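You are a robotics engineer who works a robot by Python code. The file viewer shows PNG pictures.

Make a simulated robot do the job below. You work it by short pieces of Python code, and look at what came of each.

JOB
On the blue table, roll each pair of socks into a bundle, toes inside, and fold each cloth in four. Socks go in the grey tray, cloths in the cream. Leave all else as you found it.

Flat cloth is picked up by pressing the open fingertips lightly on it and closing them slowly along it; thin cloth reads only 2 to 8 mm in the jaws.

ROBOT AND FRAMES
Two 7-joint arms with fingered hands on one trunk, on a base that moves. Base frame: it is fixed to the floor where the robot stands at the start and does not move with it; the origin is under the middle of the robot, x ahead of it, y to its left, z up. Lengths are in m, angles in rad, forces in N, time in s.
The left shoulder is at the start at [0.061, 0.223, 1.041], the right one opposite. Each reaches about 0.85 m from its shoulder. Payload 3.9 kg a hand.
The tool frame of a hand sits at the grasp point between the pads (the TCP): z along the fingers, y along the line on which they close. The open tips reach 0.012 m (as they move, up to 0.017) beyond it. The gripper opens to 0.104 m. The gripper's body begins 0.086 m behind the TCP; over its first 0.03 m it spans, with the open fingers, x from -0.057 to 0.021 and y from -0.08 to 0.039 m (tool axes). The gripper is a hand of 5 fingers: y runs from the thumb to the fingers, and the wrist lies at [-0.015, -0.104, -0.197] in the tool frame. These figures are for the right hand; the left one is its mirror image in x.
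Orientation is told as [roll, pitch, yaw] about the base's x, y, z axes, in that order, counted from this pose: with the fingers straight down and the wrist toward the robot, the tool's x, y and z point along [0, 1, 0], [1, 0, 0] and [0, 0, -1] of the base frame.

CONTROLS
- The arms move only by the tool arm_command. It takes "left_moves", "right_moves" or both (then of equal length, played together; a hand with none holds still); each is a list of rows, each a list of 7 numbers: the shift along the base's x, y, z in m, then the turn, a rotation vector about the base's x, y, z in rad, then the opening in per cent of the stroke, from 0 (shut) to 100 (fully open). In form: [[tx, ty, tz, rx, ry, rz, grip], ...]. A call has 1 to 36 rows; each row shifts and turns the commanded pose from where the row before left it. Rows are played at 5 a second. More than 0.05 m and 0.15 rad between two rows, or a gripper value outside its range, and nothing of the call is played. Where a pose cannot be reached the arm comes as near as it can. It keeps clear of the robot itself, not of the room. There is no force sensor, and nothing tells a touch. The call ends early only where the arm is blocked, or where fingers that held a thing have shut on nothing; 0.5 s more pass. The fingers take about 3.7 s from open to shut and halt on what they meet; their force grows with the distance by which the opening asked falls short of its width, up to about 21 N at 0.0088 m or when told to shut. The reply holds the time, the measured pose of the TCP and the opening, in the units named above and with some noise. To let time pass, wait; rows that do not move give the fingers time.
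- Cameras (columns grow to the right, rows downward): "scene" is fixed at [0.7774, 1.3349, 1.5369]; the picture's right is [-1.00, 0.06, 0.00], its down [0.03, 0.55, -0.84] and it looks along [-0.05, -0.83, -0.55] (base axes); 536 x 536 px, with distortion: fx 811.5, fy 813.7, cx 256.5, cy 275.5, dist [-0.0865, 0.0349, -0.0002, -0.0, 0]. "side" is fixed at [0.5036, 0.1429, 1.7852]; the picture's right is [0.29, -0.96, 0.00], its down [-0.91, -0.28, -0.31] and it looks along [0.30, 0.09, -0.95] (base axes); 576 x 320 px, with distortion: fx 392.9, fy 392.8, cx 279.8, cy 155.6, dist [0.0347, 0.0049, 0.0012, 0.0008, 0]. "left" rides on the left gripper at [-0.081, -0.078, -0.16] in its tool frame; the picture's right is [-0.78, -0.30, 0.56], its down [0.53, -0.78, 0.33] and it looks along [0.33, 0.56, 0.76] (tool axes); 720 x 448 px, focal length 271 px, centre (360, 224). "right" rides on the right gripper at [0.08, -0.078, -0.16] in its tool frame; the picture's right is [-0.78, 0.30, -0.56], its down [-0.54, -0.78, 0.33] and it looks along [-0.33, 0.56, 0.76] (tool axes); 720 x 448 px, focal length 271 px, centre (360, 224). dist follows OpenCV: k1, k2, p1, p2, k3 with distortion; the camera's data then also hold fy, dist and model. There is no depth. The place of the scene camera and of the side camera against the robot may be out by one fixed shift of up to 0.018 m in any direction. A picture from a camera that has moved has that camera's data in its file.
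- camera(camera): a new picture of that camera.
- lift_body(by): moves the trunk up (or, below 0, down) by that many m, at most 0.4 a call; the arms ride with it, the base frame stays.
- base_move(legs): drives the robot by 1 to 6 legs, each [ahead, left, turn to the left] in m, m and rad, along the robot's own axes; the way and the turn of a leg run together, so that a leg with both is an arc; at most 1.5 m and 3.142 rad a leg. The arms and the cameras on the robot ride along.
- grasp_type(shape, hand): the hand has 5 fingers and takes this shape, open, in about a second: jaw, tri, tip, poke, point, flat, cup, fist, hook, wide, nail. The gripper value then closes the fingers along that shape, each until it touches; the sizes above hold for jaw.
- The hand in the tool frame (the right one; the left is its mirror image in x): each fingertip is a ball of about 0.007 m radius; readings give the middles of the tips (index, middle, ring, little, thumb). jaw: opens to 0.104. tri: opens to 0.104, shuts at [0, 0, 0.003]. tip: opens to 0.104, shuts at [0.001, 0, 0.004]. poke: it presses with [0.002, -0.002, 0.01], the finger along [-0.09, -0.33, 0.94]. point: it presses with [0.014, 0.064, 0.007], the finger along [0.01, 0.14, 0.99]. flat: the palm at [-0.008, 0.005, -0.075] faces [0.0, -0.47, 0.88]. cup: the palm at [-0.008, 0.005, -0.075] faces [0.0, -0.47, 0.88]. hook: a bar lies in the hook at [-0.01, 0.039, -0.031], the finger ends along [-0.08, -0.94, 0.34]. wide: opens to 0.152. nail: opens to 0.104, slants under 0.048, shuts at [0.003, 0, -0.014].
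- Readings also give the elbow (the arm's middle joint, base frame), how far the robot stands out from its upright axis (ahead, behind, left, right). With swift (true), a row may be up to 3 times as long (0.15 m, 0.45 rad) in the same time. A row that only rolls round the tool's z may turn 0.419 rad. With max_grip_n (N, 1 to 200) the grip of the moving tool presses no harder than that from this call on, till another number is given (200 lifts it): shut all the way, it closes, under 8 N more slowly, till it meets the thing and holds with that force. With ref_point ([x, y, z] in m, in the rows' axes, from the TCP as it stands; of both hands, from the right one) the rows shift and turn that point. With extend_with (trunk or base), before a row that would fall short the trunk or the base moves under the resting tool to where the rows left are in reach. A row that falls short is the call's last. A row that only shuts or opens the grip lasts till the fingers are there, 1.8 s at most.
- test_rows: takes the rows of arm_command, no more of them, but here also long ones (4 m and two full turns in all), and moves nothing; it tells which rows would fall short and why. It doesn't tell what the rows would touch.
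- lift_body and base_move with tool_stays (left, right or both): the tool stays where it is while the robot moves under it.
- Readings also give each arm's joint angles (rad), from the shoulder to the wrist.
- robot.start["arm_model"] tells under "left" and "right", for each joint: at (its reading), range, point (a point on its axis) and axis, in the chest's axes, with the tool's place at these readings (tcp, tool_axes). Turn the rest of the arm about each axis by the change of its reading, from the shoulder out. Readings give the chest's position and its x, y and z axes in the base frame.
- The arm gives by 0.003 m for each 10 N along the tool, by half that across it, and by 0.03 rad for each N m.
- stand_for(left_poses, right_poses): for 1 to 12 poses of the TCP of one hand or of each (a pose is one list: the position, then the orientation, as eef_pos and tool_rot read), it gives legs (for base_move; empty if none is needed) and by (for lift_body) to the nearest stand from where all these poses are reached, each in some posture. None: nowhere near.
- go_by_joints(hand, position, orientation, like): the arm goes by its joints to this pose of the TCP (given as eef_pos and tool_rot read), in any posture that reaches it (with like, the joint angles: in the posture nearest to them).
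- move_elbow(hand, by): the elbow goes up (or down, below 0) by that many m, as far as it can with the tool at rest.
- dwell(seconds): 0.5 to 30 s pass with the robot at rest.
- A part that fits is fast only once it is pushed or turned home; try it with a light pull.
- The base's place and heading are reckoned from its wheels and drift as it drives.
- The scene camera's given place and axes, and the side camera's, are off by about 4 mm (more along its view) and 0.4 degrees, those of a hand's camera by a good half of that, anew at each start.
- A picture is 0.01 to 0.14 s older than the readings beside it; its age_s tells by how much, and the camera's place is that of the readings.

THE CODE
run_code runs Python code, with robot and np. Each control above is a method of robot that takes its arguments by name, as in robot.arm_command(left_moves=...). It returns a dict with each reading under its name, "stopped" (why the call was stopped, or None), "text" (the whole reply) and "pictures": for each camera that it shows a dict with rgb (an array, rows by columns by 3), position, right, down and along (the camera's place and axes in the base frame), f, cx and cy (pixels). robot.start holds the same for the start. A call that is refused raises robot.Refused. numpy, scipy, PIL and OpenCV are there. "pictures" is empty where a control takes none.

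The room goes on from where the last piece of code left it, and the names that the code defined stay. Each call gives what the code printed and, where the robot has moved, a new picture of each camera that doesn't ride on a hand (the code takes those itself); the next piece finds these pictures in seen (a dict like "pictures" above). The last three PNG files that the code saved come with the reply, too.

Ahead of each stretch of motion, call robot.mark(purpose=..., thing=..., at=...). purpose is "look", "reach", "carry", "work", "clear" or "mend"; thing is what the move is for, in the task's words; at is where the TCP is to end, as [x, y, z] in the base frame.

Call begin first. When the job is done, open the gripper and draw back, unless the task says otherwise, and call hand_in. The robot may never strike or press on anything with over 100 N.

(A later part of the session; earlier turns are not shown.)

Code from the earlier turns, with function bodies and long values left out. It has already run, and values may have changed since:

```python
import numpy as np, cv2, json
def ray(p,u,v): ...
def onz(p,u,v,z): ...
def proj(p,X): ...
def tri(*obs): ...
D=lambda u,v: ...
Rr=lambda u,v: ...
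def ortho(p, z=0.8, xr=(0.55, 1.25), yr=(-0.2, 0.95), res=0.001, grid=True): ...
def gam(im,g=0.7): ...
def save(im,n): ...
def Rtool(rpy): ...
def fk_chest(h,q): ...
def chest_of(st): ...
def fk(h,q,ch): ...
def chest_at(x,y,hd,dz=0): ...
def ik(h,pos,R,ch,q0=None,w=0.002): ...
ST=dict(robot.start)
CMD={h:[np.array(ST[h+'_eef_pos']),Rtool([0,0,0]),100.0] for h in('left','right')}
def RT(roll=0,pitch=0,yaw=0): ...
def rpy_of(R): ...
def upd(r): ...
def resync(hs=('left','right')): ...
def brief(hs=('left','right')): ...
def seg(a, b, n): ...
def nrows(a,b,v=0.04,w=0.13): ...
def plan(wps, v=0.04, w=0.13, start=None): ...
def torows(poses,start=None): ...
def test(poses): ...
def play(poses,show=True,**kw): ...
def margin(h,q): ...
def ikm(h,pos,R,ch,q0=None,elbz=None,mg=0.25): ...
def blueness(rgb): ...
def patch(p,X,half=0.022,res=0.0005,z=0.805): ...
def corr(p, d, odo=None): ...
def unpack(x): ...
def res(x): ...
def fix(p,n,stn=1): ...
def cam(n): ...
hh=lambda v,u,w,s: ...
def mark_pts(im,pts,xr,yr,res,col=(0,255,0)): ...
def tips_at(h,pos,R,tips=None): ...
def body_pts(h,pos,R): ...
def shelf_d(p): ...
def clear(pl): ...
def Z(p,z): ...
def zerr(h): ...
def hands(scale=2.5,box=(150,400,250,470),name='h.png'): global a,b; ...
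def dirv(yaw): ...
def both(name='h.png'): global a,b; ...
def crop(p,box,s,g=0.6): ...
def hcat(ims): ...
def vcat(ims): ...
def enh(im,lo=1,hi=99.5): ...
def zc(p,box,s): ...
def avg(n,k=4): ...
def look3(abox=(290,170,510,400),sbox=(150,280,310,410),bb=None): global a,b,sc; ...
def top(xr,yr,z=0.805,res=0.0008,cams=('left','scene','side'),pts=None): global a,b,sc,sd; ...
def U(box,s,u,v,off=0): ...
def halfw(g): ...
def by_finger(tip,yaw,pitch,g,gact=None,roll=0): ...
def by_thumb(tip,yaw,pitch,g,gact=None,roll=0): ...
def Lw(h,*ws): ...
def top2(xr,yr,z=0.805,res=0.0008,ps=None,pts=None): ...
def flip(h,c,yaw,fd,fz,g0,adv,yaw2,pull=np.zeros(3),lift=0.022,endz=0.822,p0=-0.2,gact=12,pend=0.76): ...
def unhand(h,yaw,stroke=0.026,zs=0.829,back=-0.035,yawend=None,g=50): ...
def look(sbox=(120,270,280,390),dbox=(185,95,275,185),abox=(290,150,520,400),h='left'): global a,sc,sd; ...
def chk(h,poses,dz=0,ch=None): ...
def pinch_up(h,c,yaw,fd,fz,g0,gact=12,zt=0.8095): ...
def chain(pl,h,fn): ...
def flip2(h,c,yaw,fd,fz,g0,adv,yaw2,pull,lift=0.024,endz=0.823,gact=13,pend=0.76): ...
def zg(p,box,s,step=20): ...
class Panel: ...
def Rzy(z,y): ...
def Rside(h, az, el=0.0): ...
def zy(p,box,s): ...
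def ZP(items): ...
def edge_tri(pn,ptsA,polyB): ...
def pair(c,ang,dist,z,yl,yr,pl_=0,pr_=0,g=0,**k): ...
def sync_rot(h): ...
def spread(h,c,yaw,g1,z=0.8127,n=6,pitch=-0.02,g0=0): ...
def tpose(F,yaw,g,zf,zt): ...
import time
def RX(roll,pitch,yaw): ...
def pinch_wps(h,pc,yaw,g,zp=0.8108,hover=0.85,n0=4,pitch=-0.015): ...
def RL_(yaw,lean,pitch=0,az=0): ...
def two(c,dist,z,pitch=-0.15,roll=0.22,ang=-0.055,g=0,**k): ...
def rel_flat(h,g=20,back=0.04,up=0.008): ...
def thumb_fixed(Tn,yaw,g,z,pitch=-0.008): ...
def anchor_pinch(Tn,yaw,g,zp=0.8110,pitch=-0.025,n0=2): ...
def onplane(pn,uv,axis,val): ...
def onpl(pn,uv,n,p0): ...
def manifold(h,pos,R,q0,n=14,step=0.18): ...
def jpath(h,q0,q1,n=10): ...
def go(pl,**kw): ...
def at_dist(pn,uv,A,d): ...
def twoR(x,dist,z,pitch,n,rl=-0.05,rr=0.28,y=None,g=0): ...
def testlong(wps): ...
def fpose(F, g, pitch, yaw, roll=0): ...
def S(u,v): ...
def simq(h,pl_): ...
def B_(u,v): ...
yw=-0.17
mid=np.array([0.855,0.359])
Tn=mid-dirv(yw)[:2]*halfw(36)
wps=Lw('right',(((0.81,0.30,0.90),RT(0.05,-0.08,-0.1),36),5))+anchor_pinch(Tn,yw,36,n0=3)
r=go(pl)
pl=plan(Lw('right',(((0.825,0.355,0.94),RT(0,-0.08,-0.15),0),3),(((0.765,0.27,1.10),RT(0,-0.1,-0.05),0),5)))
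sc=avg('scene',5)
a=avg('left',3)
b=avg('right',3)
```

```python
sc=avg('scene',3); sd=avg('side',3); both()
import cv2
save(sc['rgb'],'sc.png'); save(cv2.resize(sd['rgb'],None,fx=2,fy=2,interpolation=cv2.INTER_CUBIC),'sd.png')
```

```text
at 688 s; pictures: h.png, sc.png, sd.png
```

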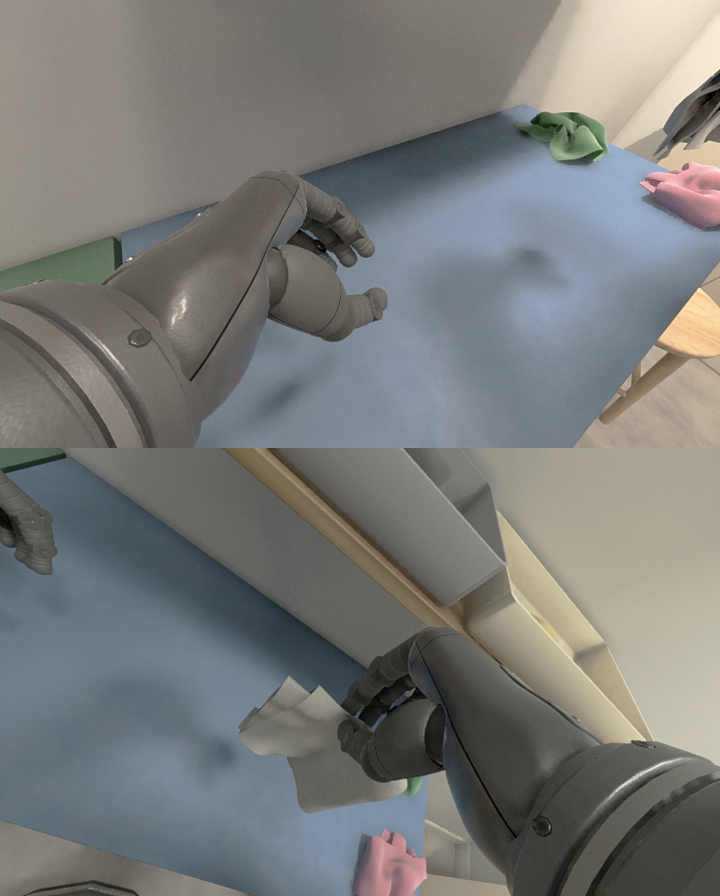

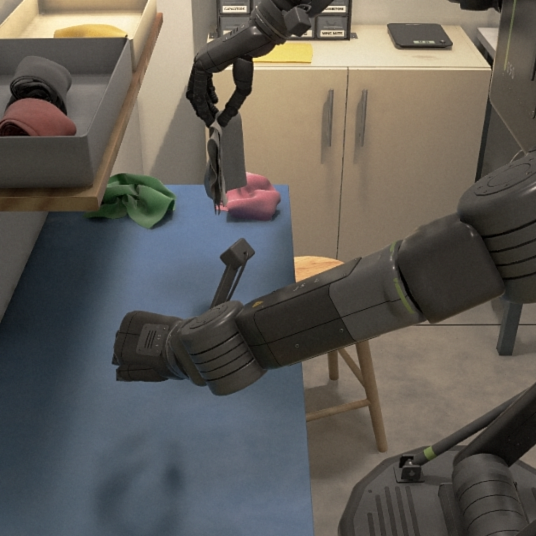

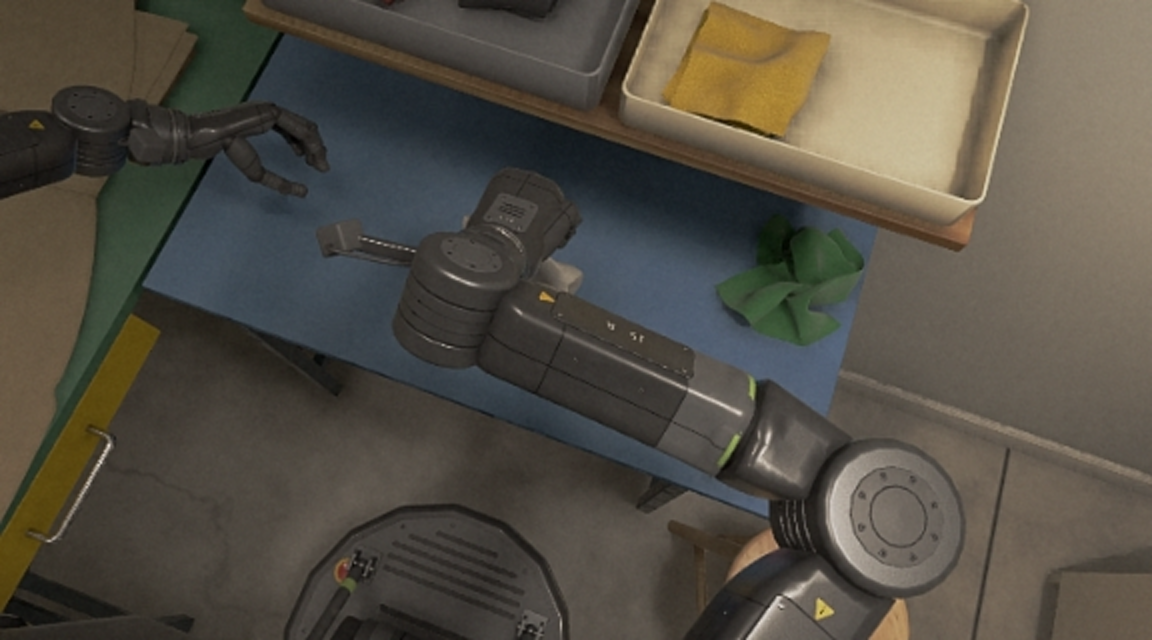

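```python
yy=-0.020
wps=Lw('right',(((0.775,0.14,1.22),RT(0,-0.15,-0.04),0),5),
 (((0.795,0.03,1.29),RT(0,-0.18,-0.03),0),4),
 (((0.825,yy,1.30),RT(0,-0.18,-0.03),0),2),
 (((0.885,yy,1.29),RT(0,-0.18,-0.03),0),3),
 (((0.925,yy,1.255),RT(0,-0.2,-0.03),0),3),
 (((0.96,yy,1.21),RT(0,-0.22,-0.03),0),3),
 (((0.99,yy,1.183),RT(0,-0.25,-0.03),0),3),
 (((1.02,yy,1.172),RT(0,-0.28,-0.03),0),3))
pl=plan(wps); clear(pl)
print(robot.test_rows(**torows(pl))['text'])
# measure hanging cloth corners
ZP([(b,(220,200,440,380),3),(sc,(180,90,270,230),5)])
```

```text
right rows 26 shelf clearance -0.015 at 25 body over table 0.347
every row is in reach
right fingertips at the last pose, as now bent (base frame): [[1.032, -0.015, 1.171], [1.031, -0.032, 1.171], [1.026, -0.048, 1.173], [1.024, -0.062, 1.185], [1.015, -0.019, 1.169]]
at 688 s; pictures: scene, side, h.png
```

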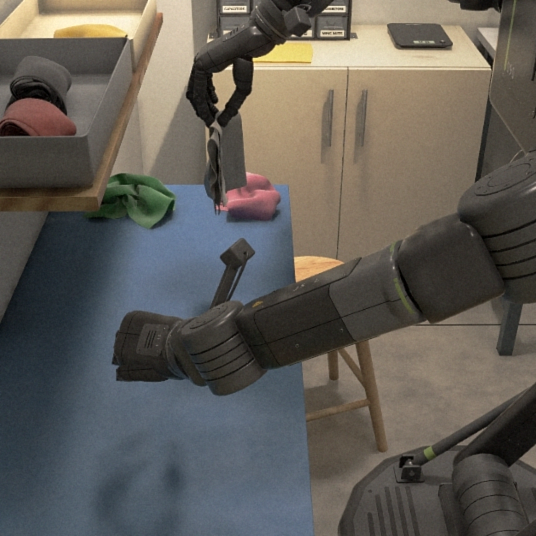

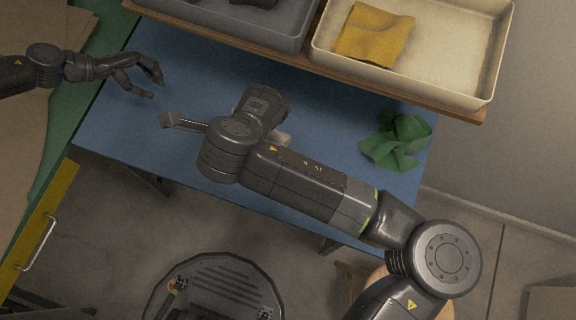

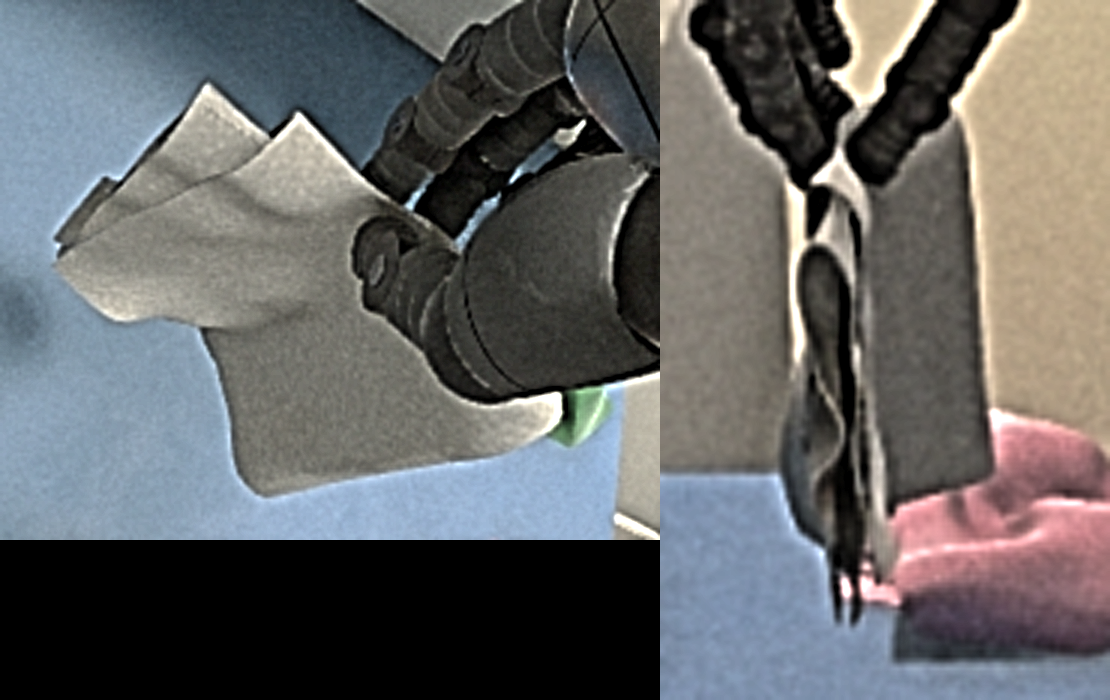

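```python
zp=ZP([(b,(220,200,440,380),3),(sc,(180,90,270,230),5)])
```

```text
at 688 s; pictures: h.png
```

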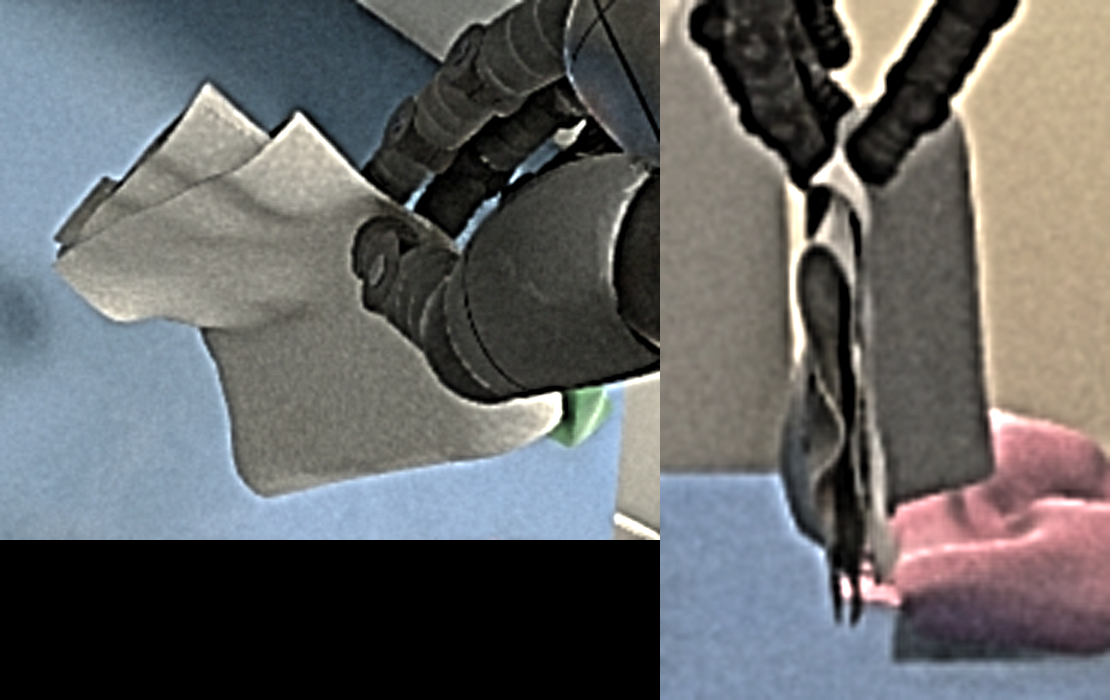

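```python
brief()
```

```text
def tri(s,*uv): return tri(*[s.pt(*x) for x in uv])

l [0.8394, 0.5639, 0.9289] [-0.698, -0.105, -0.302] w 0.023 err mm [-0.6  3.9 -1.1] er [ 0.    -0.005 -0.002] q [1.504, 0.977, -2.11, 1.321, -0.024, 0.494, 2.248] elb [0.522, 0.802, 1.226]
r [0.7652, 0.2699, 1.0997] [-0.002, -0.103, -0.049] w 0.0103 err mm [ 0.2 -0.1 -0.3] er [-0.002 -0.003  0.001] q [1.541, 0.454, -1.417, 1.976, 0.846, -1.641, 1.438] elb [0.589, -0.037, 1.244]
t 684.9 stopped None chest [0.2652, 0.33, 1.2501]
at 688 s; pictures: none, as the robot has not moved
```

```python
print(zp.tri((265,493),(992,475)))
print(zp.tri((558,400),(955,115)))
print(zp.tri((57,260),(885,580)))
print(zp.tri((207,84),(820,248)))
print(zp.tri((298,114),(840,165)))
```

```text
(array([0.7266, 0.2251, 0.9733]), [0.0002, 0.0002])
(array([0.742 , 0.2122, 1.0898]), [0.0076, 0.0076])
(array([0.762 , 0.3227, 0.991 ]), [0.0012, 0.0012])
(array([0.7773, 0.3246, 1.0936]), [0.0013, 0.0013])
(array([0.7713, 0.3076, 1.1103]), [0.0013, 0.0013])
at 688 s; pictures: none, as the robot has not moved
```

```python
yy=-0.016
wps=Lw('right',(((0.775,0.14,1.22),RT(0,-0.15,-0.04),0),5),
 (((0.795,0.03,1.29),RT(0,-0.18,-0.03),0),4),
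 (((0.825,yy,1.30),RT(0,-0.18,-0.03),0),2),
 (((0.885,yy,1.29),RT(0,-0.18,-0.03),0),3),
 (((0.925,yy,1.255),RT(0,-0.2,-0.03),0),3),
 (((0.96,yy,1.21),RT(0,-0.22,-0.03),0),3),
 (((0.99,yy,1.185),RT(0,-0.25,-0.03),0),3),
 (((1.02,yy,1.174),RT(0,-0.28,-0.03),0),3))
pl=plan(wps)
robot.mark(purpose='carry',thing='white cloth',at=[1.02,yy,1.174])
r=go(pl)
b=avg('right',3); sd=avg('side',3); sc=avg('scene',3)
zp=ZP([(b,(150,100,560,448),2),(sd,(385,0,525,115),5)])
```

```text
r [1.0205, -0.0166, 1.1724] [0.002, -0.279, -0.026] w 0.0103 err mm [ 0.5 -0.6 -1.6] er [0.002 0.001 0.005] q [1.569, 0.559, -1.19, 0.843, 1.087, -0.944, 0.271] elb [0.572, -0.068, 1.257]
t 693.5 stopped None chest [0.2654, 0.3286, 1.2506]
at 693 s; pictures: scene, side, h.png
```

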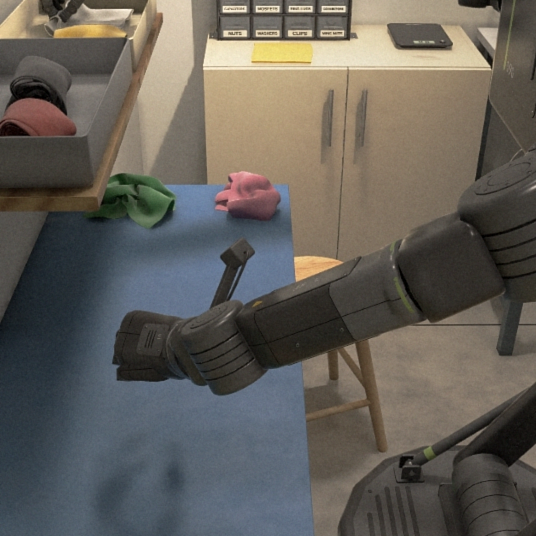

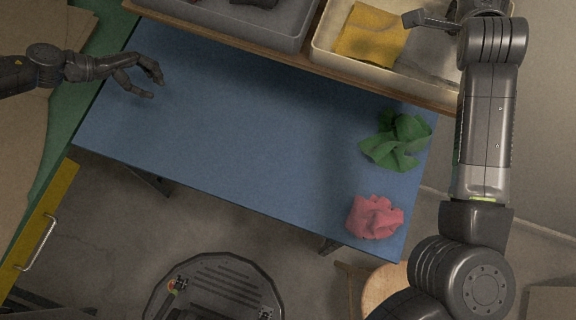

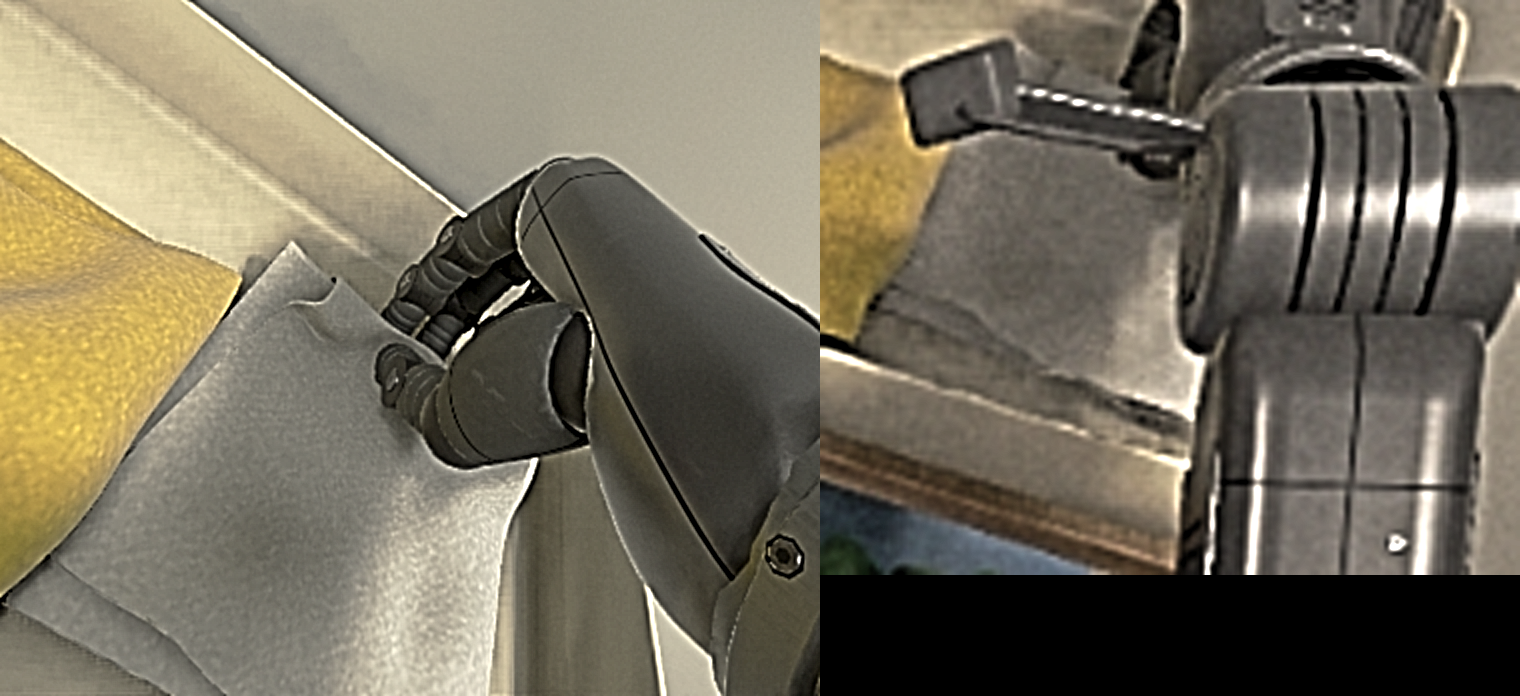

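```python
sd=avg('side',8); sc=avg('scene',8); a=avg('left',6)
zp=ZP([(sd,(330,180,420,255),8),(sc,(200,160,295,235),8)])
save(hcat([zy(sd,(345,100,445,185),7),zy(sc,(75,160,190,240),7)]),'g.png')
save(zy(a,(490,80,720,250),5),'l.png')
```

```text
at 693 s; pictures: h.png, g.png, l.png
```

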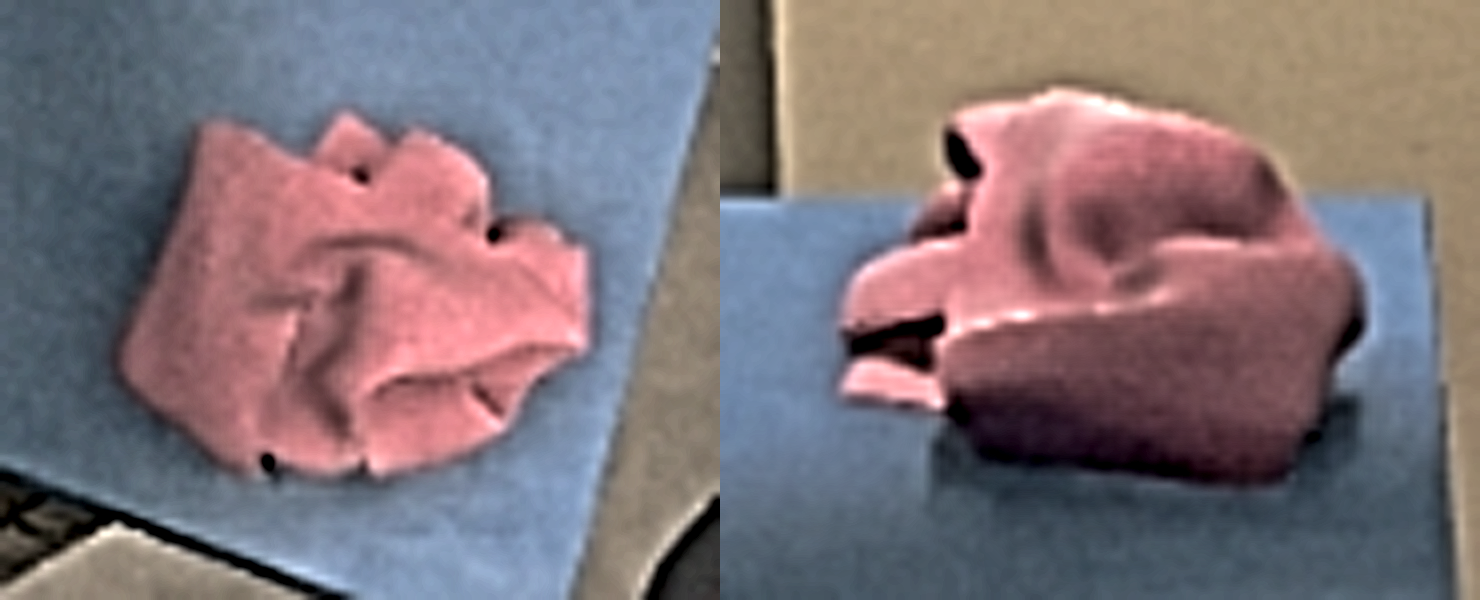

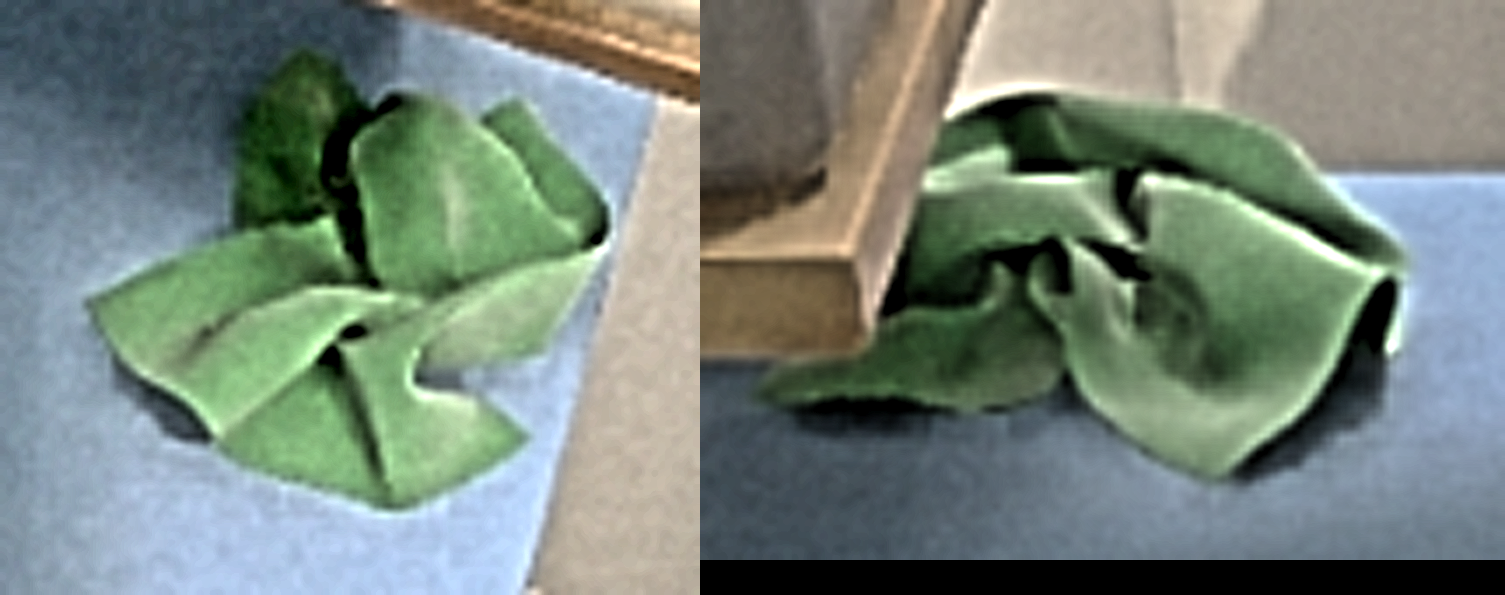

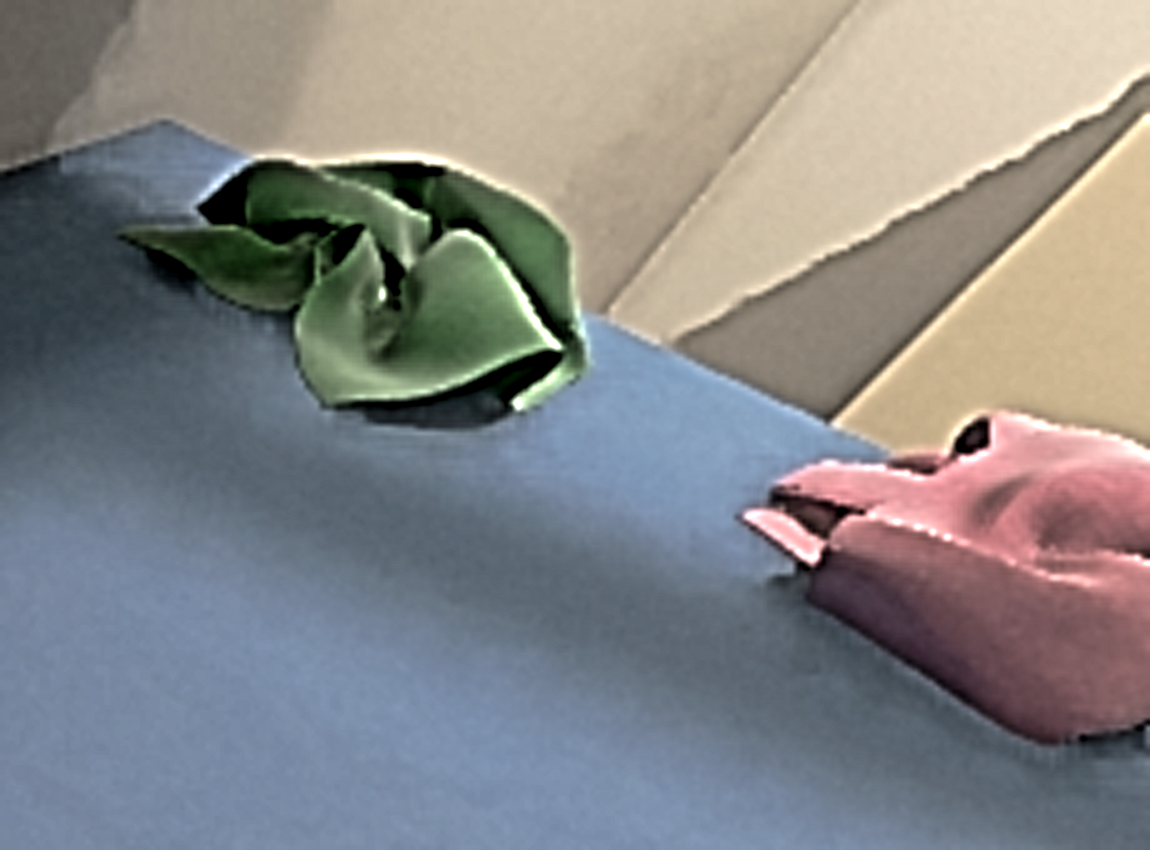

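```python
Rr=RT(0,-0.28,-0.03)
p0=np.array([1.022,yy,1.168]); p1=p0+np.array([0.008,0,0.002])
wps=Lw('right',((p0,Rr,0),1),((p1,Rr,22),5),((p1+[0,0,0.012],Rr,24),2),(((1.005,yy,1.235),RT(0,-0.3,-0.03),26),3),
  (((0.90,yy,1.262),RT(0,-0.2,-0.03),28),3),(((0.80,-0.02,1.235),RT(0,-0.08,-0.03),30),3),(((0.765,-0.03,1.12),RT(0,0,0.0),30),4),(((0.765,-0.05,0.96),RT(0,0.0,0.0),30),5))
pl=plan(wps); clear(pl)
robot.mark(purpose='clear',thing='white cloth',at=[0.765,-0.05,0.96])
r=go(pl)
b=avg('right',4); sd=avg('side',4); sc=avg('scene',4); a=avg('left',3)
save(hcat([zy(sd,(325,0,525,115),5),zy(sc,(30,0,160,50),5)]),'t.png')
save(gam(b['rgb']),'b.png')
```

```text
right rows 26 shelf clearance -0.019 at 0 body over table 0.181
r [0.7652, -0.0503, 0.9596] [0.002, 0.0, 0.002] w 0.0311 err mm [ 0.2 -0.3 -0.4] er [0.002 0.    0.002] q [1.206, 1.243, -1.415, 1.838, 0.986, -0.885, 0.73] elb [0.395, -0.205, 1.208]
t 699.8 stopped None chest [0.2643, 0.3281, 1.2498]
at 700 s; pictures: scene, side, t.png, b.png
```

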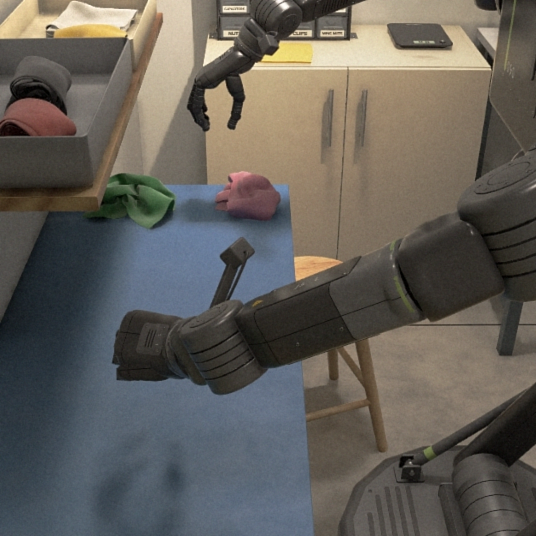

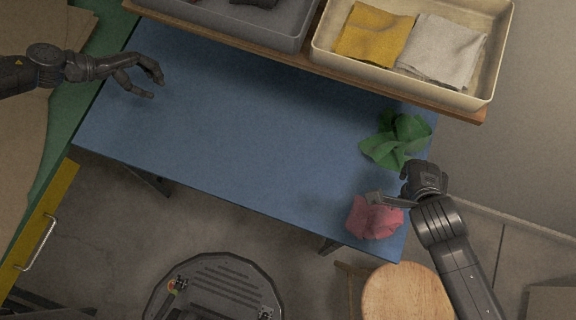

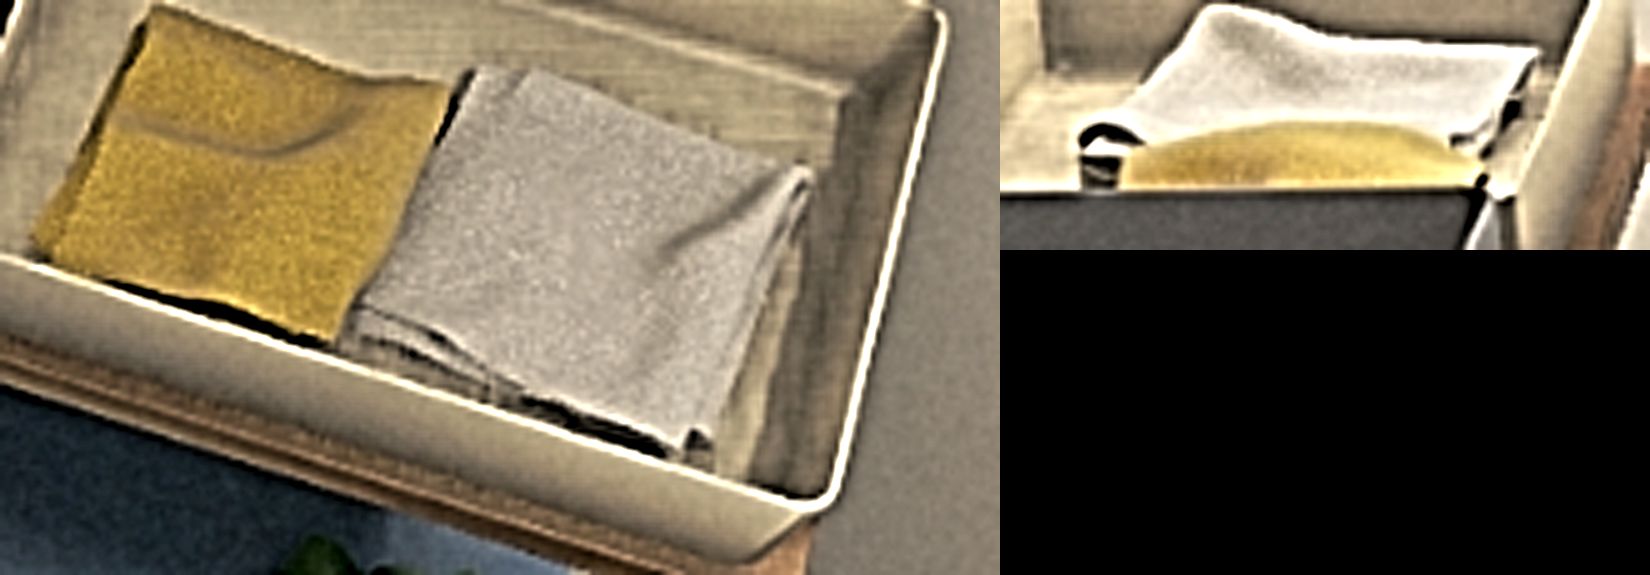

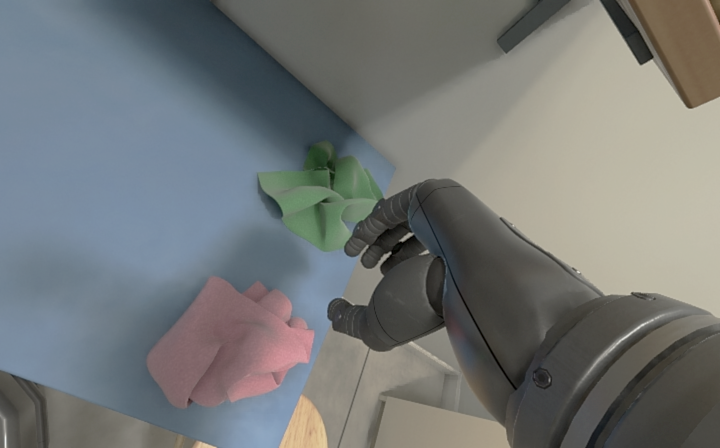

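```python
b=avg('right',8); a=avg('left',6); sc=avg('scene',6)
zp=ZP([(b,(135,265,325,420),5),(sc,(205,165,290,230),6),(a,(625,155,720,240),5)])
```

```text
at 700 s; pictures: h.png
```

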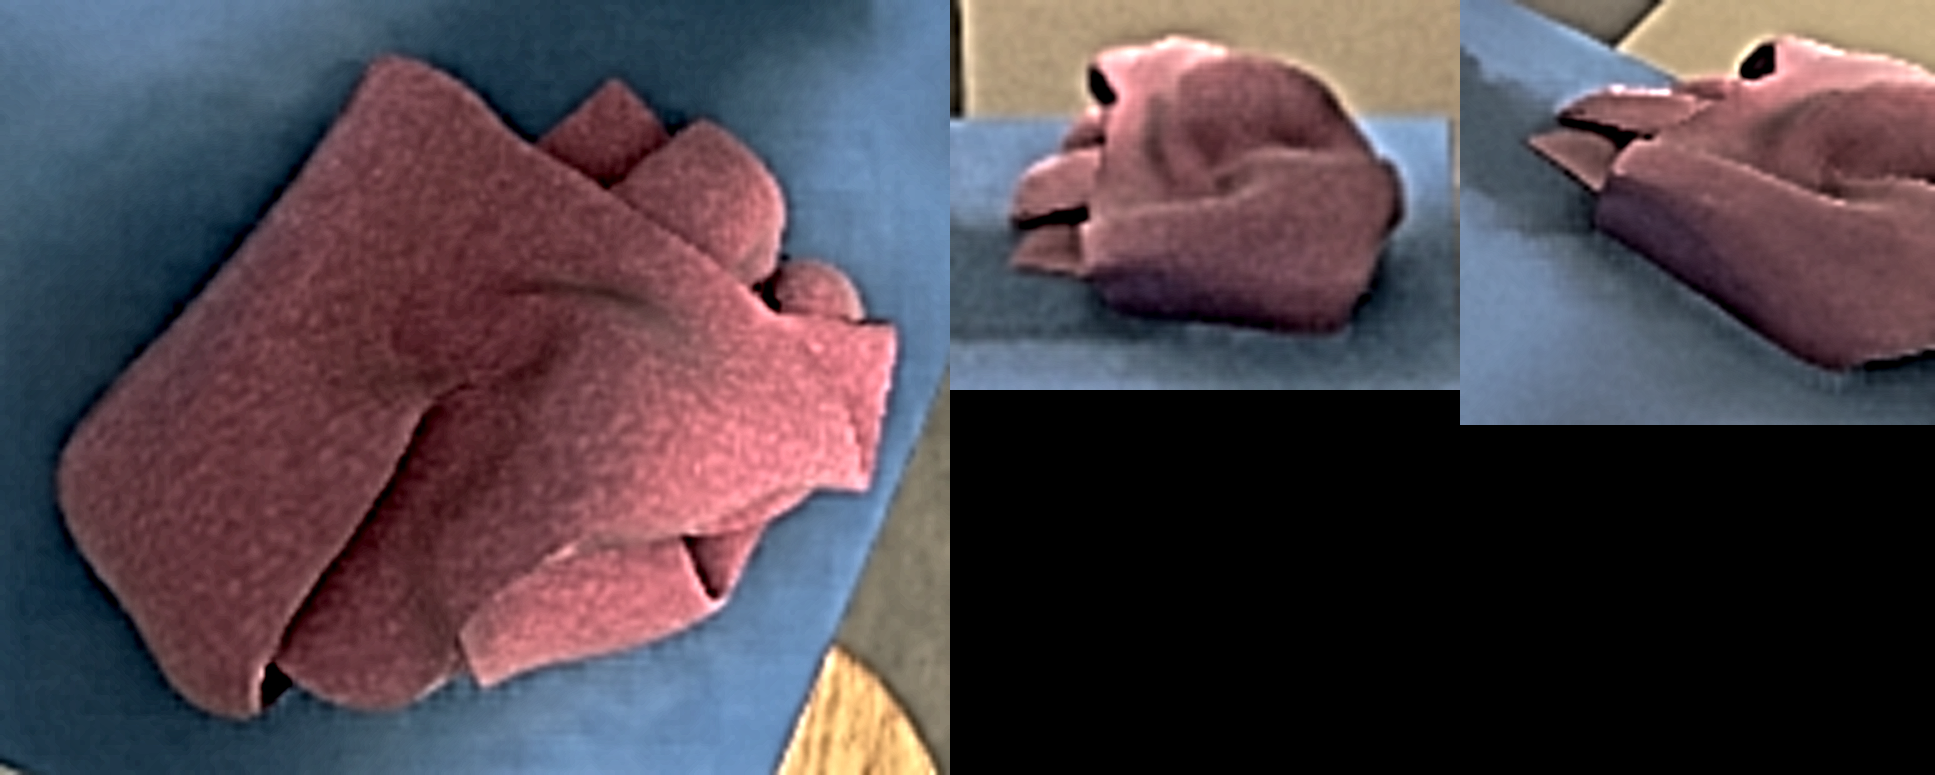

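```python
print('far',zp.tri((617,79),(1010,262),(1528,140)))
print('beak',zp.tri((700,120),(1011,215),(1560,118)))
print('left far',zp.tri((385,58),(1085,235),(1618,160)))
print('topright',zp.tri((895,325),(1090,65),(1775,42)))
sd=avg('side',8)
zq=ZP([(b,(135,265,325,420),5),(sd,(335,185,415,250),10)])
```

```text
far (array([ 0.7764, -0.0175,  0.802 ]), [0.0002, 0.0002, 0.0004])
beak (array([ 0.7754, -0.0379,  0.8062]), [0.0002, 0.0017, 0.0016])
left far (array([0.753, 0.026, 0.831]), [0.0012, 0.003, 0.0028])
topright (array([ 0.7482, -0.0893,  0.8352]), [0.0003, 0.0006, 0.0008])
at 700 s; pictures: h.png
```

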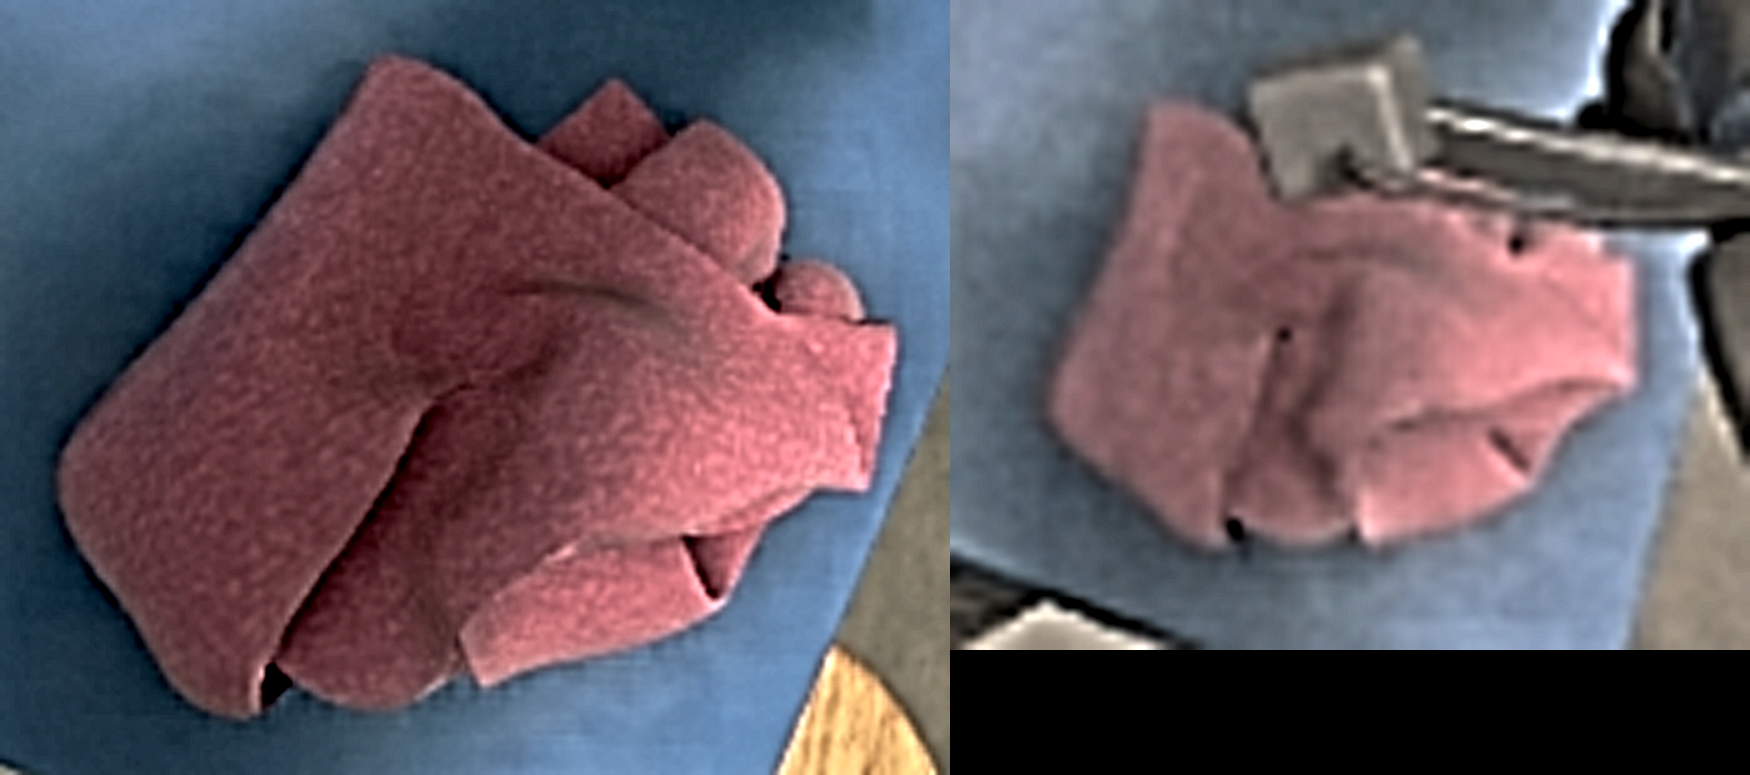

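```python
ch=chest_of(ST)
Tn=np.array([0.728,0.000]); yw=0.5; g=40
def tf(g,z): return thumb_fixed(Tn,yw,g,z,-0.02)
wps=Lw('right',(tf(g,0.875),4),(tf(g,0.83),2),(tf(g,0.815),2),(tf(0,0.815),9),(tf(0,0.815),2),
   (((0.74,0.02,0.87),RT(0,-0.02,0.45),0),3))
pl=plan(wps); print(robot.test_rows(**torows(pl))['text']); 
print(simq('right',pl['right'])[::3])
# left arm options
for R_ in [RT(-1.1,0,0),RT(-1.1,0,-0.4),RT(-1.1,0,0.4),RT(-0.05,-0.27,-0.055)]:
    pl2=plan(Lw('left',(((0.78,0.42,1.0),R_,24),8)))
    print(simq('left',pl2['left'])[-1], robot.test_rows(**torows(pl2))['text'][:60])
print(robot.start['arm_model']['left'])
```

```text
every row is in reach
right fingertips at the last pose, as now bent (base frame): [[0.758, 0.035, 0.865], [0.765, 0.02, 0.865], [0.773, 0.005, 0.868], [0.781, -0.008, 0.881], [0.719, 0.01, 0.866]]
[array([ 1.17,  1.22, -1.44,  1.82,  1.01, -0.8 ,  0.62]), array([ 1.1 ,  1.13, -1.53,  1.72,  1.2 , -0.56,  0.15]), array([ 1.02,  1.06, -1.56,  1.61,  1.16, -0.45,  0.15]), array([ 1.  ,  1.07, -1.57,  1.6 ,  1.15, -0.43,  0.15]), array([ 1.  ,  1.08, -1.57,  1.62,  1.14, -0.43,  0.15]), array([ 0.99,  1.1 , -1.57,  1.64,  1.14, -0.42,  0.15]), array([ 0.99,  1.11, -1.57,  1.64,  1.14, -0.42,  0.15]), array([ 1.05,  1.15, -1.5 ,  1.78,  1.05, -0.58,  0.33])]
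[ 1.2   1.06 -1.67  1.87  0.19 -0.06  2.36] every row is in reach
left fingertips at the last pose, as n
[ 1.51  0.89 -2.05  1.53  0.14  0.53  2.43] every row is in reach
left fingertips at the last pose, as n
[ 0.92  1.02 -1.42  2.11 -0.13 -0.68  2.67] every row is in reach
left fingertips at the last pose, as n
[ 1.8   0.65 -2.15  2.13  0.47 -1.15  1.92] every row is in reach
left fingertips at the last pose, as n
{'at': [1.33797, 1.1863, -0.61017, 2.141, 1.25297, -1.69506, 0.75835], 'range': [[-1.15192, 2.96706], [-0.40143, 2.56563], [-2.56563, 2.56563], [0.03491, 2.51327], [-2.86234, 2.86234], [-2.00713, 2.00713], [-3.00197, 3.00197]], 'point': [[0.0378, 0.1525, 0.0005], [0.0377, 0.222, 0.0006], [0.0736, 0.3131, -0.0078], [0.1714, 0.5214, -0.0137], [0.2235, 0.4687, 0.0516], [0.3049, 0.3285, 0.1781], [0.3455, 0.3286, 0.1409]], 'axis': [[0.0002, -1.0, -0.001], [0.2288, -0.0009, 0.9735], [-0.3649, -0.9272, 0.0849], [0.6085, -0.3065, -0.732], [-0.3962, 0.6819, -0.6149], [-0.463, -0.7267, -0.5075], [-0.7376, -0.0016, 0.6752]], 'slides': [False, False, False, False, False, False, False], 'tcp': [0.4437, 0.3138, 0.0032], 'tool_axes': [[-0.0019, 1.0, 0.0003], [0.9832, 0.0018, 0.1827], [0.1827, 0.0007, -0.9832]]}
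at 700 s; pictures: scene, side
```

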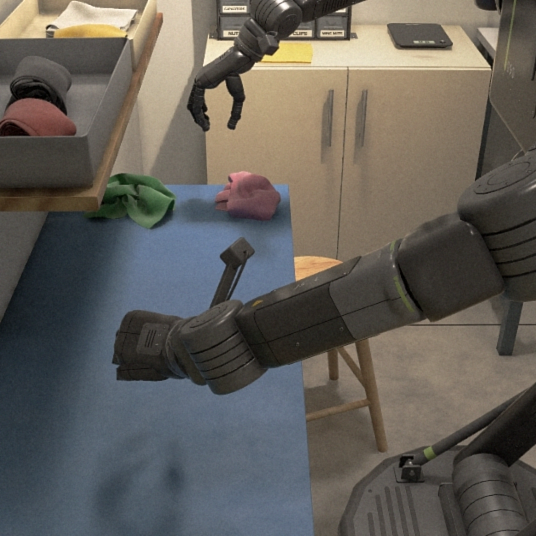

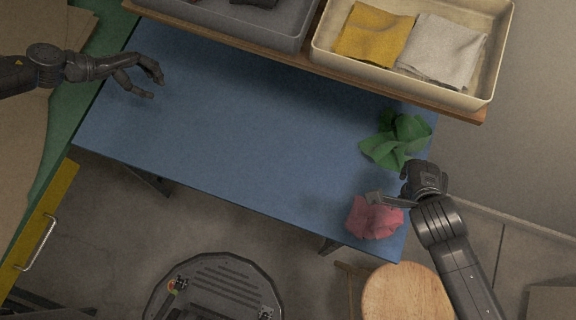

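```python
robot.mark(purpose='reach',thing='pink cloth',at=list(tf(0,0.815)[0]))
r=go(pl)
b=avg('right',3); sc=avg('scene',3)
zp=ZP([(b,(150,150,500,448),2),(sc,(170,100,310,240),4)])
```

```text
r [0.7405, 0.02, 0.8686] [0.002, -0.012, 0.454] w 0.0024 err mm [ 0.5  0.  -1.4] er [-0.002  0.008  0.004] q [1.037, 1.145, -1.489, 1.778, 1.061, -0.579, 0.309] elb [0.411, -0.192, 1.174]
t 705.3 stopped None chest [0.2642, 0.3283, 1.2511]
at 705 s; pictures: scene, side, h.png
```

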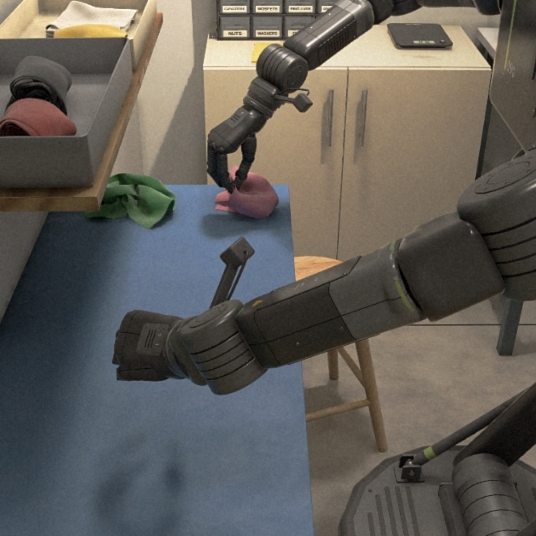

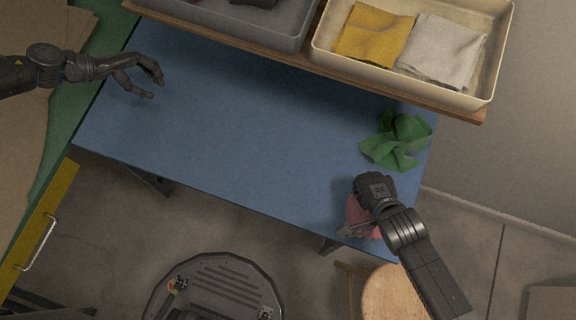

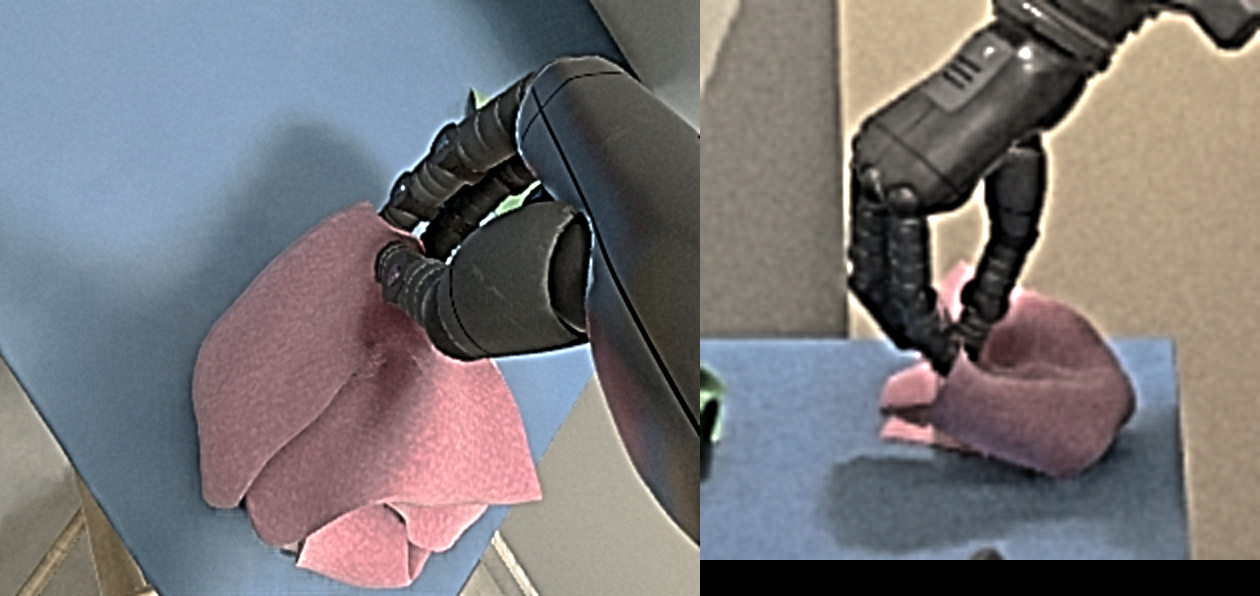

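```python
wps=Lw('right',(((0.755,0.05,0.95),RT(0,-0.03,0.35),0),3),(((0.765,0.14,1.06),RT(0,-0.08,0.15),0),4),(((0.77,0.25,1.12),RT(0,-0.1,0.0),0),4))
pl=plan(wps); clear(pl)
robot.mark(purpose='carry',thing='pink cloth',at=[0.77,0.25,1.12])
r=go(pl)
b=avg('right',3); sc=avg('scene',3); a=avg('left',3); sd=avg('side',3)
zp=ZP([(b,(150,150,500,448),2),(sc,(160,60,310,300),3),(a,(480,0,720,300),2)])
```

```text
right rows 11 shelf clearance 0.046 at 6 body over table 0.119
r [0.7702, 0.2503, 1.1188] [0.004, -0.099, 0.002] w 0.0027 err mm [ 0.2  0.3 -1.2] er [0.004 0.001 0.002] q [1.51, 0.515, -1.312, 1.981, 0.874, -1.634, 1.304] elb [0.58, -0.054, 1.236]
t 708.9 stopped None chest [0.2651, 0.3296, 1.2492]
at 711 s; pictures: scene, side, h.png
```

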